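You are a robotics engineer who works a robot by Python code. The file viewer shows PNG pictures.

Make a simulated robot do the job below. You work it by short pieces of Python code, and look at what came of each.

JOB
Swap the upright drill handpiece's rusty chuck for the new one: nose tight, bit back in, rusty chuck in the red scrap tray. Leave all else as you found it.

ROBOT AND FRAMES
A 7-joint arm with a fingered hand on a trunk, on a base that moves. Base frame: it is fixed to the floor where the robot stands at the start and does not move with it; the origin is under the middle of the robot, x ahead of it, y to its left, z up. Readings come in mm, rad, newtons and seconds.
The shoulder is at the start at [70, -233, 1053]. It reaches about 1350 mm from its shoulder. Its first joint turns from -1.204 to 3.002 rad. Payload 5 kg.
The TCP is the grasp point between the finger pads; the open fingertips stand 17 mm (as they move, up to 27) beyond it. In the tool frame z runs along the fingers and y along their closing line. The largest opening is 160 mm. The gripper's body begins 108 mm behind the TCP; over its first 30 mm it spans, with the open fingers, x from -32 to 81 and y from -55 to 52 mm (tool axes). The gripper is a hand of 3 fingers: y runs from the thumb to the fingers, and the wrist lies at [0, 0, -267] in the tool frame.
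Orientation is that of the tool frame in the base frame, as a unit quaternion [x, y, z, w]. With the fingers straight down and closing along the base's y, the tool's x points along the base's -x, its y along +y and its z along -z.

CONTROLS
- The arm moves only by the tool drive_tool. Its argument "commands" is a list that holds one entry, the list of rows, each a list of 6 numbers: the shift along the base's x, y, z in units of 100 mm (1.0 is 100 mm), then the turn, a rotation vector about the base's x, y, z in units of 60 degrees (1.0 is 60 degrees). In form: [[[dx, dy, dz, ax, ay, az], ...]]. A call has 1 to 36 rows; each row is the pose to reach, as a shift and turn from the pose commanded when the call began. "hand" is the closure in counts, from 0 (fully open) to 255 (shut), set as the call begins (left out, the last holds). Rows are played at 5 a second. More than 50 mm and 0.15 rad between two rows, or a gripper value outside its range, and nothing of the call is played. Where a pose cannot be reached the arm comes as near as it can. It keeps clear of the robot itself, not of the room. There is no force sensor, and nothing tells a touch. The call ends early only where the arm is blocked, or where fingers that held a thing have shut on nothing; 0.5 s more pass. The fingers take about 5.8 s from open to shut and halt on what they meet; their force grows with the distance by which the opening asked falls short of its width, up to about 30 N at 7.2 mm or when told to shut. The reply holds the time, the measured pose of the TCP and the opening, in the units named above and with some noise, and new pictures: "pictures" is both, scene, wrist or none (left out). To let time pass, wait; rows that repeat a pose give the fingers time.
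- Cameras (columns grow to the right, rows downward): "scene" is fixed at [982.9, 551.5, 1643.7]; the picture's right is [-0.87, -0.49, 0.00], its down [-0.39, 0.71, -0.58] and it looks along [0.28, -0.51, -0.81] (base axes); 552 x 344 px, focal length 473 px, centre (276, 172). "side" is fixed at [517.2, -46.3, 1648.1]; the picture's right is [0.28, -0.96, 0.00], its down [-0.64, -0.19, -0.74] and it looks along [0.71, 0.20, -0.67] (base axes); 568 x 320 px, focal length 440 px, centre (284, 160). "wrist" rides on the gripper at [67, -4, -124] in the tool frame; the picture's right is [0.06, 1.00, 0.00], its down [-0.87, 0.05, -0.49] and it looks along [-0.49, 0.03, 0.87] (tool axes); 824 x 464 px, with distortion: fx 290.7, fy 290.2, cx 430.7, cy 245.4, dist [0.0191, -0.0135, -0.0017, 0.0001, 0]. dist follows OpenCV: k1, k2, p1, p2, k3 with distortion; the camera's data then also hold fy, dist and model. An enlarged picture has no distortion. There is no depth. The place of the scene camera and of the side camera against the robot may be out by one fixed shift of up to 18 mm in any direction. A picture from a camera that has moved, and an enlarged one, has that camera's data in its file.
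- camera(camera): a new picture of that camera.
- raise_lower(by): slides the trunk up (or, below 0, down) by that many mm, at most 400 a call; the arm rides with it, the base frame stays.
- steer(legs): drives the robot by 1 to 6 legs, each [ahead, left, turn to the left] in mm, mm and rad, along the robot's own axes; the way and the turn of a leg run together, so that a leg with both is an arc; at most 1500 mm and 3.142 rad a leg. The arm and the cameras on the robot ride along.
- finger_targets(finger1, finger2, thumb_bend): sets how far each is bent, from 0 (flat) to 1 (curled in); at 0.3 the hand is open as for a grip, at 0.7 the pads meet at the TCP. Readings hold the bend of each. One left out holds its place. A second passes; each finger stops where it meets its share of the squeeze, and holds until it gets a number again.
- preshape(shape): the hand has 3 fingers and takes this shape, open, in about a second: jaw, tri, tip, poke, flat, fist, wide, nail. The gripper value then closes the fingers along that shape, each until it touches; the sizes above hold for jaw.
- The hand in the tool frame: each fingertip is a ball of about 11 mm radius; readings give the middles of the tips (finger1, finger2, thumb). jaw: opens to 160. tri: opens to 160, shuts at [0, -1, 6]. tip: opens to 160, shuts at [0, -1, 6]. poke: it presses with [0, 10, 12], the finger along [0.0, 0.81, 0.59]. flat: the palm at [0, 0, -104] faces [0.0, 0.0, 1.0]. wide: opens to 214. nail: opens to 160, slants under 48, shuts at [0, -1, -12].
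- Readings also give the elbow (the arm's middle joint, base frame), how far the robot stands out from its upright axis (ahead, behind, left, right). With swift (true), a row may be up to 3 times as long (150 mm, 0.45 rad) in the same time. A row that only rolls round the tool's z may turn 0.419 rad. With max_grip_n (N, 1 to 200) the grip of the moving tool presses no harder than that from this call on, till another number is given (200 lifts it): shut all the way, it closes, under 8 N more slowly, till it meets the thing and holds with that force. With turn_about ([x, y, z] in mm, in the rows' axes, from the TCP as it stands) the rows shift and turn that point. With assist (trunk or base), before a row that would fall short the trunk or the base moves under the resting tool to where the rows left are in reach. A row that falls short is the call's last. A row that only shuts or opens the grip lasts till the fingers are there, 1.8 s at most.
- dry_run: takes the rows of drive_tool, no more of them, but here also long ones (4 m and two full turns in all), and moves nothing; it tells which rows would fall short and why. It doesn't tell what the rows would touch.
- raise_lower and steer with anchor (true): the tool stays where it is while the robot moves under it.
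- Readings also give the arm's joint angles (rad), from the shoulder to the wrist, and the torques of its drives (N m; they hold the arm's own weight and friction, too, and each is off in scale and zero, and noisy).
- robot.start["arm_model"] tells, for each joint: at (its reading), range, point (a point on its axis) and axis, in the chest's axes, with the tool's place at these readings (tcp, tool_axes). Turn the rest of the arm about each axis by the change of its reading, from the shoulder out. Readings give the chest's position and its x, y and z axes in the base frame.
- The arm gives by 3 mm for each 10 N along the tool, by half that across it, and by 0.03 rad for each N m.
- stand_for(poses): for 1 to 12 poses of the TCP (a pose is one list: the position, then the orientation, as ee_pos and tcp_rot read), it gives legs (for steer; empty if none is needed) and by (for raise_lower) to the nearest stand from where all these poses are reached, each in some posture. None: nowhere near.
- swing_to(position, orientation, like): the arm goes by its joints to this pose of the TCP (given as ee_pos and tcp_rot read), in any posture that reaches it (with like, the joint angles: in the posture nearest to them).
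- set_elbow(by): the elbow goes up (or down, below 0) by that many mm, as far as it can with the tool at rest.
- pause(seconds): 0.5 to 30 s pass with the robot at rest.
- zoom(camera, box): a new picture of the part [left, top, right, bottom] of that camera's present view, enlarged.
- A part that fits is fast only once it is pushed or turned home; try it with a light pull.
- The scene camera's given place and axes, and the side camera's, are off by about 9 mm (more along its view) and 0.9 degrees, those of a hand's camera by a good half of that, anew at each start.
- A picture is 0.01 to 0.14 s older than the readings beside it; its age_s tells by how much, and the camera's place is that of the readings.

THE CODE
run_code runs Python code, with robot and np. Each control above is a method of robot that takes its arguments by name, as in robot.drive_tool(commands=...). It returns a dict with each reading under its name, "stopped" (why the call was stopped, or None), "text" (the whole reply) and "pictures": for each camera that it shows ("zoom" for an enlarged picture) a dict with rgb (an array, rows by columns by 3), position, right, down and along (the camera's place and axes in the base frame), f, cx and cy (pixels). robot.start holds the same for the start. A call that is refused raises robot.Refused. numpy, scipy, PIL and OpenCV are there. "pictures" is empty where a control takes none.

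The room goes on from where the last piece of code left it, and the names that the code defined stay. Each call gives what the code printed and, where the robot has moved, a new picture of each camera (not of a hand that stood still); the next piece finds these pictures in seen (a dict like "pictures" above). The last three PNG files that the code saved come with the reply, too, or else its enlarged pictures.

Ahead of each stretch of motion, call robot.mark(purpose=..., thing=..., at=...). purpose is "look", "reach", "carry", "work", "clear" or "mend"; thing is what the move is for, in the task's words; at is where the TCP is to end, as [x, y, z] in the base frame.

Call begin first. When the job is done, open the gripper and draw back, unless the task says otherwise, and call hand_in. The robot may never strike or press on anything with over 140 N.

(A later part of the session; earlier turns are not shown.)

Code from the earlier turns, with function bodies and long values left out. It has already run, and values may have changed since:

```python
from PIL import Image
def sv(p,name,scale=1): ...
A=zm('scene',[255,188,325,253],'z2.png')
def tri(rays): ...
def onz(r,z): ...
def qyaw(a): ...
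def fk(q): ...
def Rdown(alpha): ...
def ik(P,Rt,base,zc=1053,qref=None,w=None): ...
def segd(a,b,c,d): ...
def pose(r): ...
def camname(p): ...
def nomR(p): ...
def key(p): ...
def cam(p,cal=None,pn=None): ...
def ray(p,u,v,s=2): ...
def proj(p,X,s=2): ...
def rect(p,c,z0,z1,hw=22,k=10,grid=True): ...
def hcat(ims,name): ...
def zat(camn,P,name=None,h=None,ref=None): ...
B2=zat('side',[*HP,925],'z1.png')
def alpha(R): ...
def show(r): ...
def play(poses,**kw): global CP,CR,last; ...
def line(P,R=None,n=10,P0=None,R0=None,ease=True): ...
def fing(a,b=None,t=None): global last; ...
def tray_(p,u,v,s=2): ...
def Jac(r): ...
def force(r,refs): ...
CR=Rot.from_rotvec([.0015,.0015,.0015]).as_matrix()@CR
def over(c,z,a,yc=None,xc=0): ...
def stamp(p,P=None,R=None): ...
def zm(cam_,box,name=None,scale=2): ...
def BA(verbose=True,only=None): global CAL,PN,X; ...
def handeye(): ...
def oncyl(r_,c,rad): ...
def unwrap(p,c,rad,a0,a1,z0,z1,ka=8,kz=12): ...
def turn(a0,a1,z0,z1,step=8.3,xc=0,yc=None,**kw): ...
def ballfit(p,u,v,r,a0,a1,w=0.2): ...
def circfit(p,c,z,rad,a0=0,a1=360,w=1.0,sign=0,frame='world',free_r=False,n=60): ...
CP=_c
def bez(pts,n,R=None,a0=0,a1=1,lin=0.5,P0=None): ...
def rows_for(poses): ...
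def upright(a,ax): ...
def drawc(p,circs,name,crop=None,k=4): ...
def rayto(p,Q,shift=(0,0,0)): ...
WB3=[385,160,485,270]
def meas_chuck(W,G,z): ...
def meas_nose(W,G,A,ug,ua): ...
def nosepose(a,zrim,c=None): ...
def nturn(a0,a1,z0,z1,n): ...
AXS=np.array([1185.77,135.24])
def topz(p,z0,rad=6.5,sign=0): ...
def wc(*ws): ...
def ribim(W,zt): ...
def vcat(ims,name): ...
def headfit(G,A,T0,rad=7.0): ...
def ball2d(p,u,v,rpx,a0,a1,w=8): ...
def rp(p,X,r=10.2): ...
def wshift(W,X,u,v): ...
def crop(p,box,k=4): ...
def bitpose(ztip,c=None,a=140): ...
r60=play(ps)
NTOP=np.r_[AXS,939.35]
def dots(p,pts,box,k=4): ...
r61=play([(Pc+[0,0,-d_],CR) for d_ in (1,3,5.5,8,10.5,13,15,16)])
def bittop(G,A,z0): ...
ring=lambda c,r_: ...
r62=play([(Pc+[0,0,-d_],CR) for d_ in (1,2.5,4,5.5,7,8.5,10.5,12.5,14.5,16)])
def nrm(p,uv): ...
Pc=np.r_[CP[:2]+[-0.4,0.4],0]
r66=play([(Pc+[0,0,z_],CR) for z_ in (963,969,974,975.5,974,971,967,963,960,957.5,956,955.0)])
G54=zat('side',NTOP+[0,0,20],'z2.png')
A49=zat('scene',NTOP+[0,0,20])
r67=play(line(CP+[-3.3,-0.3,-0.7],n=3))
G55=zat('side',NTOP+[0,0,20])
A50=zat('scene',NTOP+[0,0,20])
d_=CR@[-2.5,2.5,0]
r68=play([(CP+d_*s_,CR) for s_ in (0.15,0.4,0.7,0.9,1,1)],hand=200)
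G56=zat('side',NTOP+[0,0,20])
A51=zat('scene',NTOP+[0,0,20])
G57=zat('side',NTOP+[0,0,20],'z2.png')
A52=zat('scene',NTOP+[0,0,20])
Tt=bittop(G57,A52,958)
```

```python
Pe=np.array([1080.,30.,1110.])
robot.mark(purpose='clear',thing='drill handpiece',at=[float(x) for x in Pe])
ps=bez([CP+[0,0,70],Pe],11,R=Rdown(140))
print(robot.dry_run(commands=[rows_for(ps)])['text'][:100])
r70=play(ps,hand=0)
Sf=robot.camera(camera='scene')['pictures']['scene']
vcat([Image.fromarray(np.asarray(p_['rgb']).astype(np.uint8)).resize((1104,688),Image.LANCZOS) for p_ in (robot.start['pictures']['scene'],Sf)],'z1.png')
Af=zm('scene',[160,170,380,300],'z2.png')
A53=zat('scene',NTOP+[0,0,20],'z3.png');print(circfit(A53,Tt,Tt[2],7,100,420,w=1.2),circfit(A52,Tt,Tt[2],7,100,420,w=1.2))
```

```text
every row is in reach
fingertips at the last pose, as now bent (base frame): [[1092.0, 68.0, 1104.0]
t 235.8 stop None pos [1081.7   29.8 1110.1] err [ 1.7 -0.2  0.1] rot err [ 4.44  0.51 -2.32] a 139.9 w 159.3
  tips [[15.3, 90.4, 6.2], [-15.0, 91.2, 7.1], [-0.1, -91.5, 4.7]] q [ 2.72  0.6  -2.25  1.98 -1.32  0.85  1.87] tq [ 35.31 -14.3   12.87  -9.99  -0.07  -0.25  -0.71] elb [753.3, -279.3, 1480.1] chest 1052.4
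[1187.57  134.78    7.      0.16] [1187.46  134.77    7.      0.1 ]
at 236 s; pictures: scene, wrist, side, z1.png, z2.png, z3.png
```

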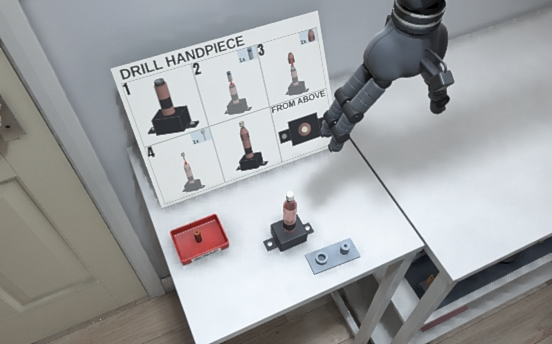

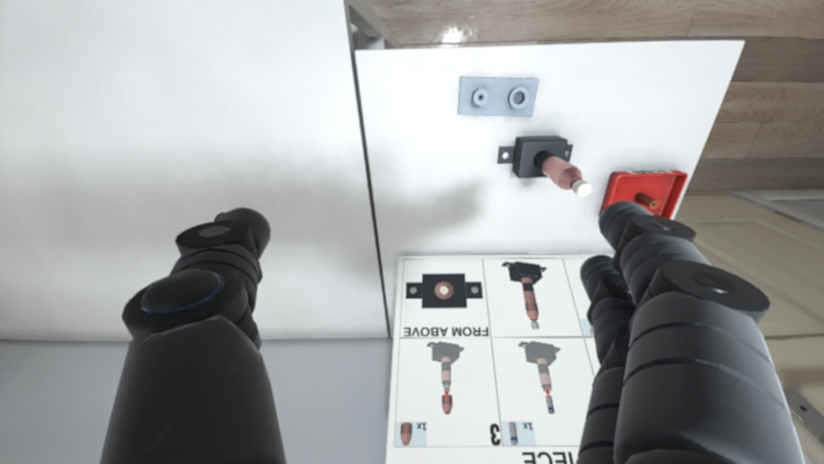

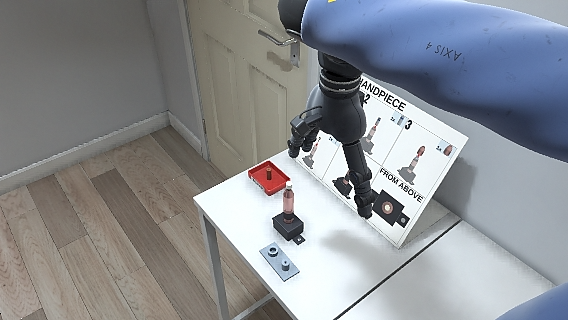

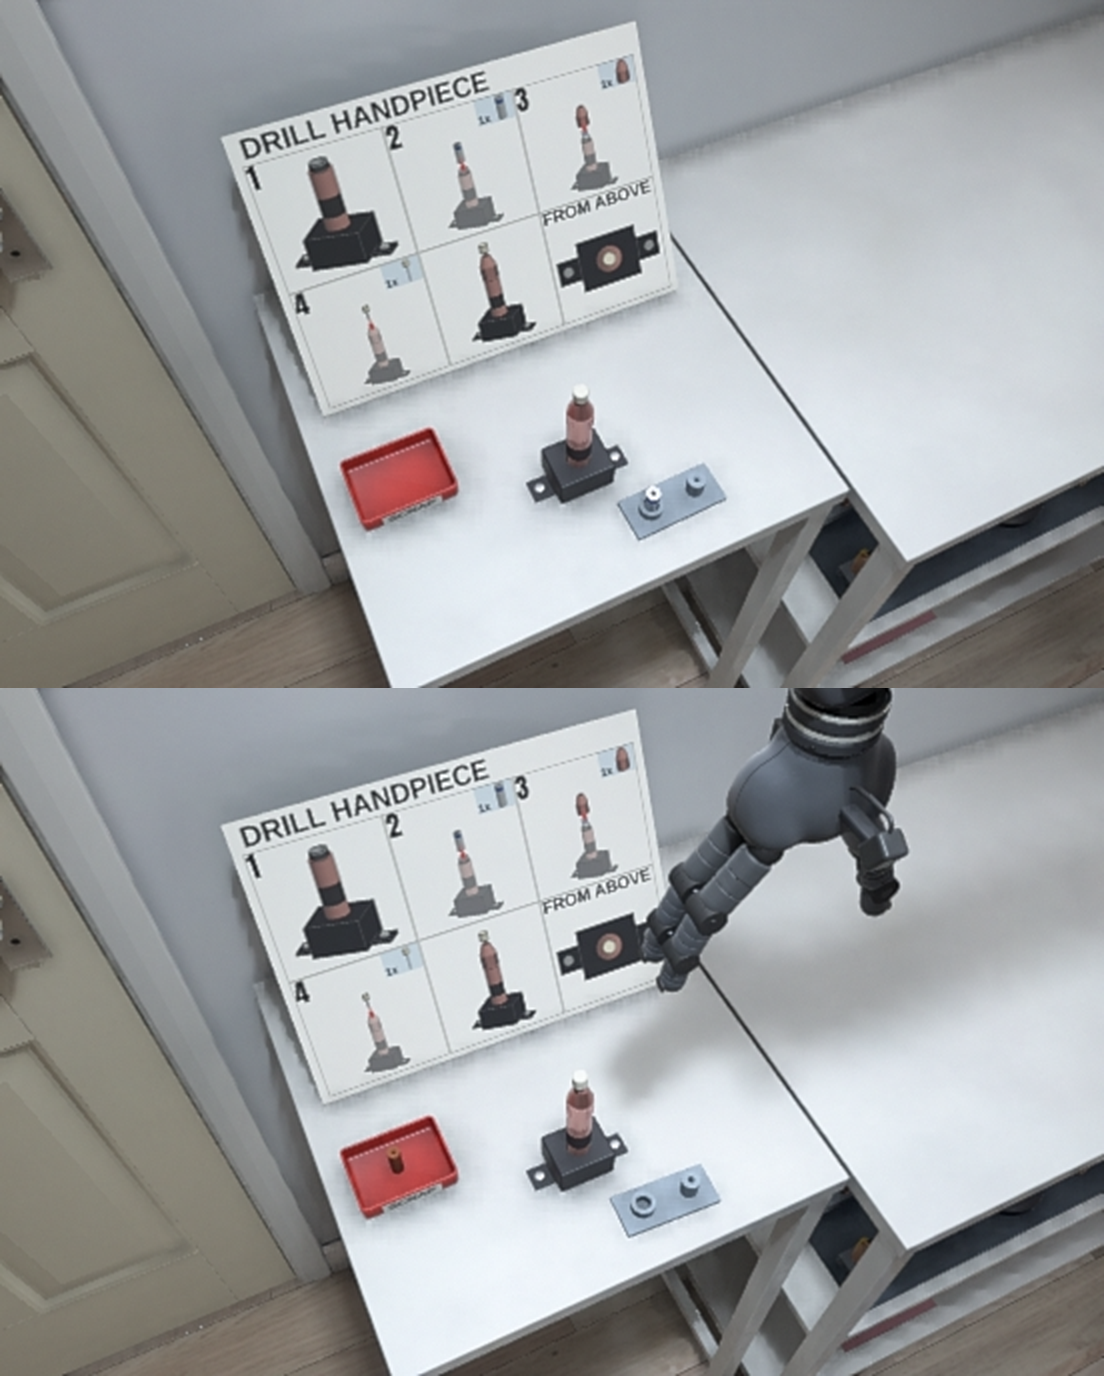

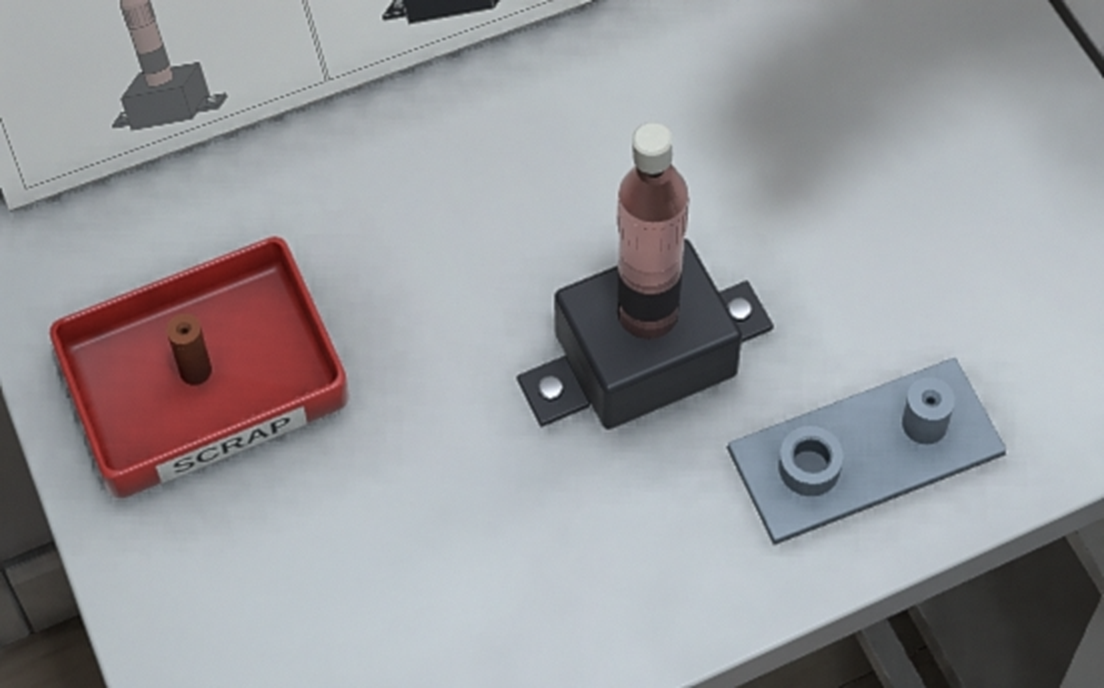

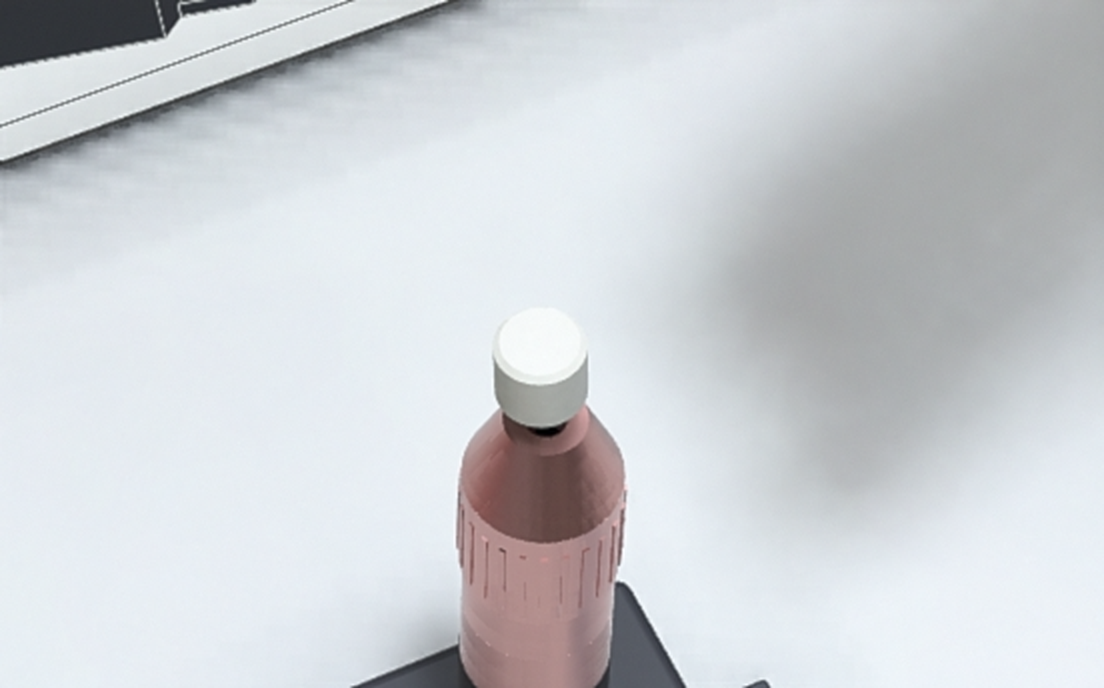

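Request:
hand_in()

```text
Handed in.
```

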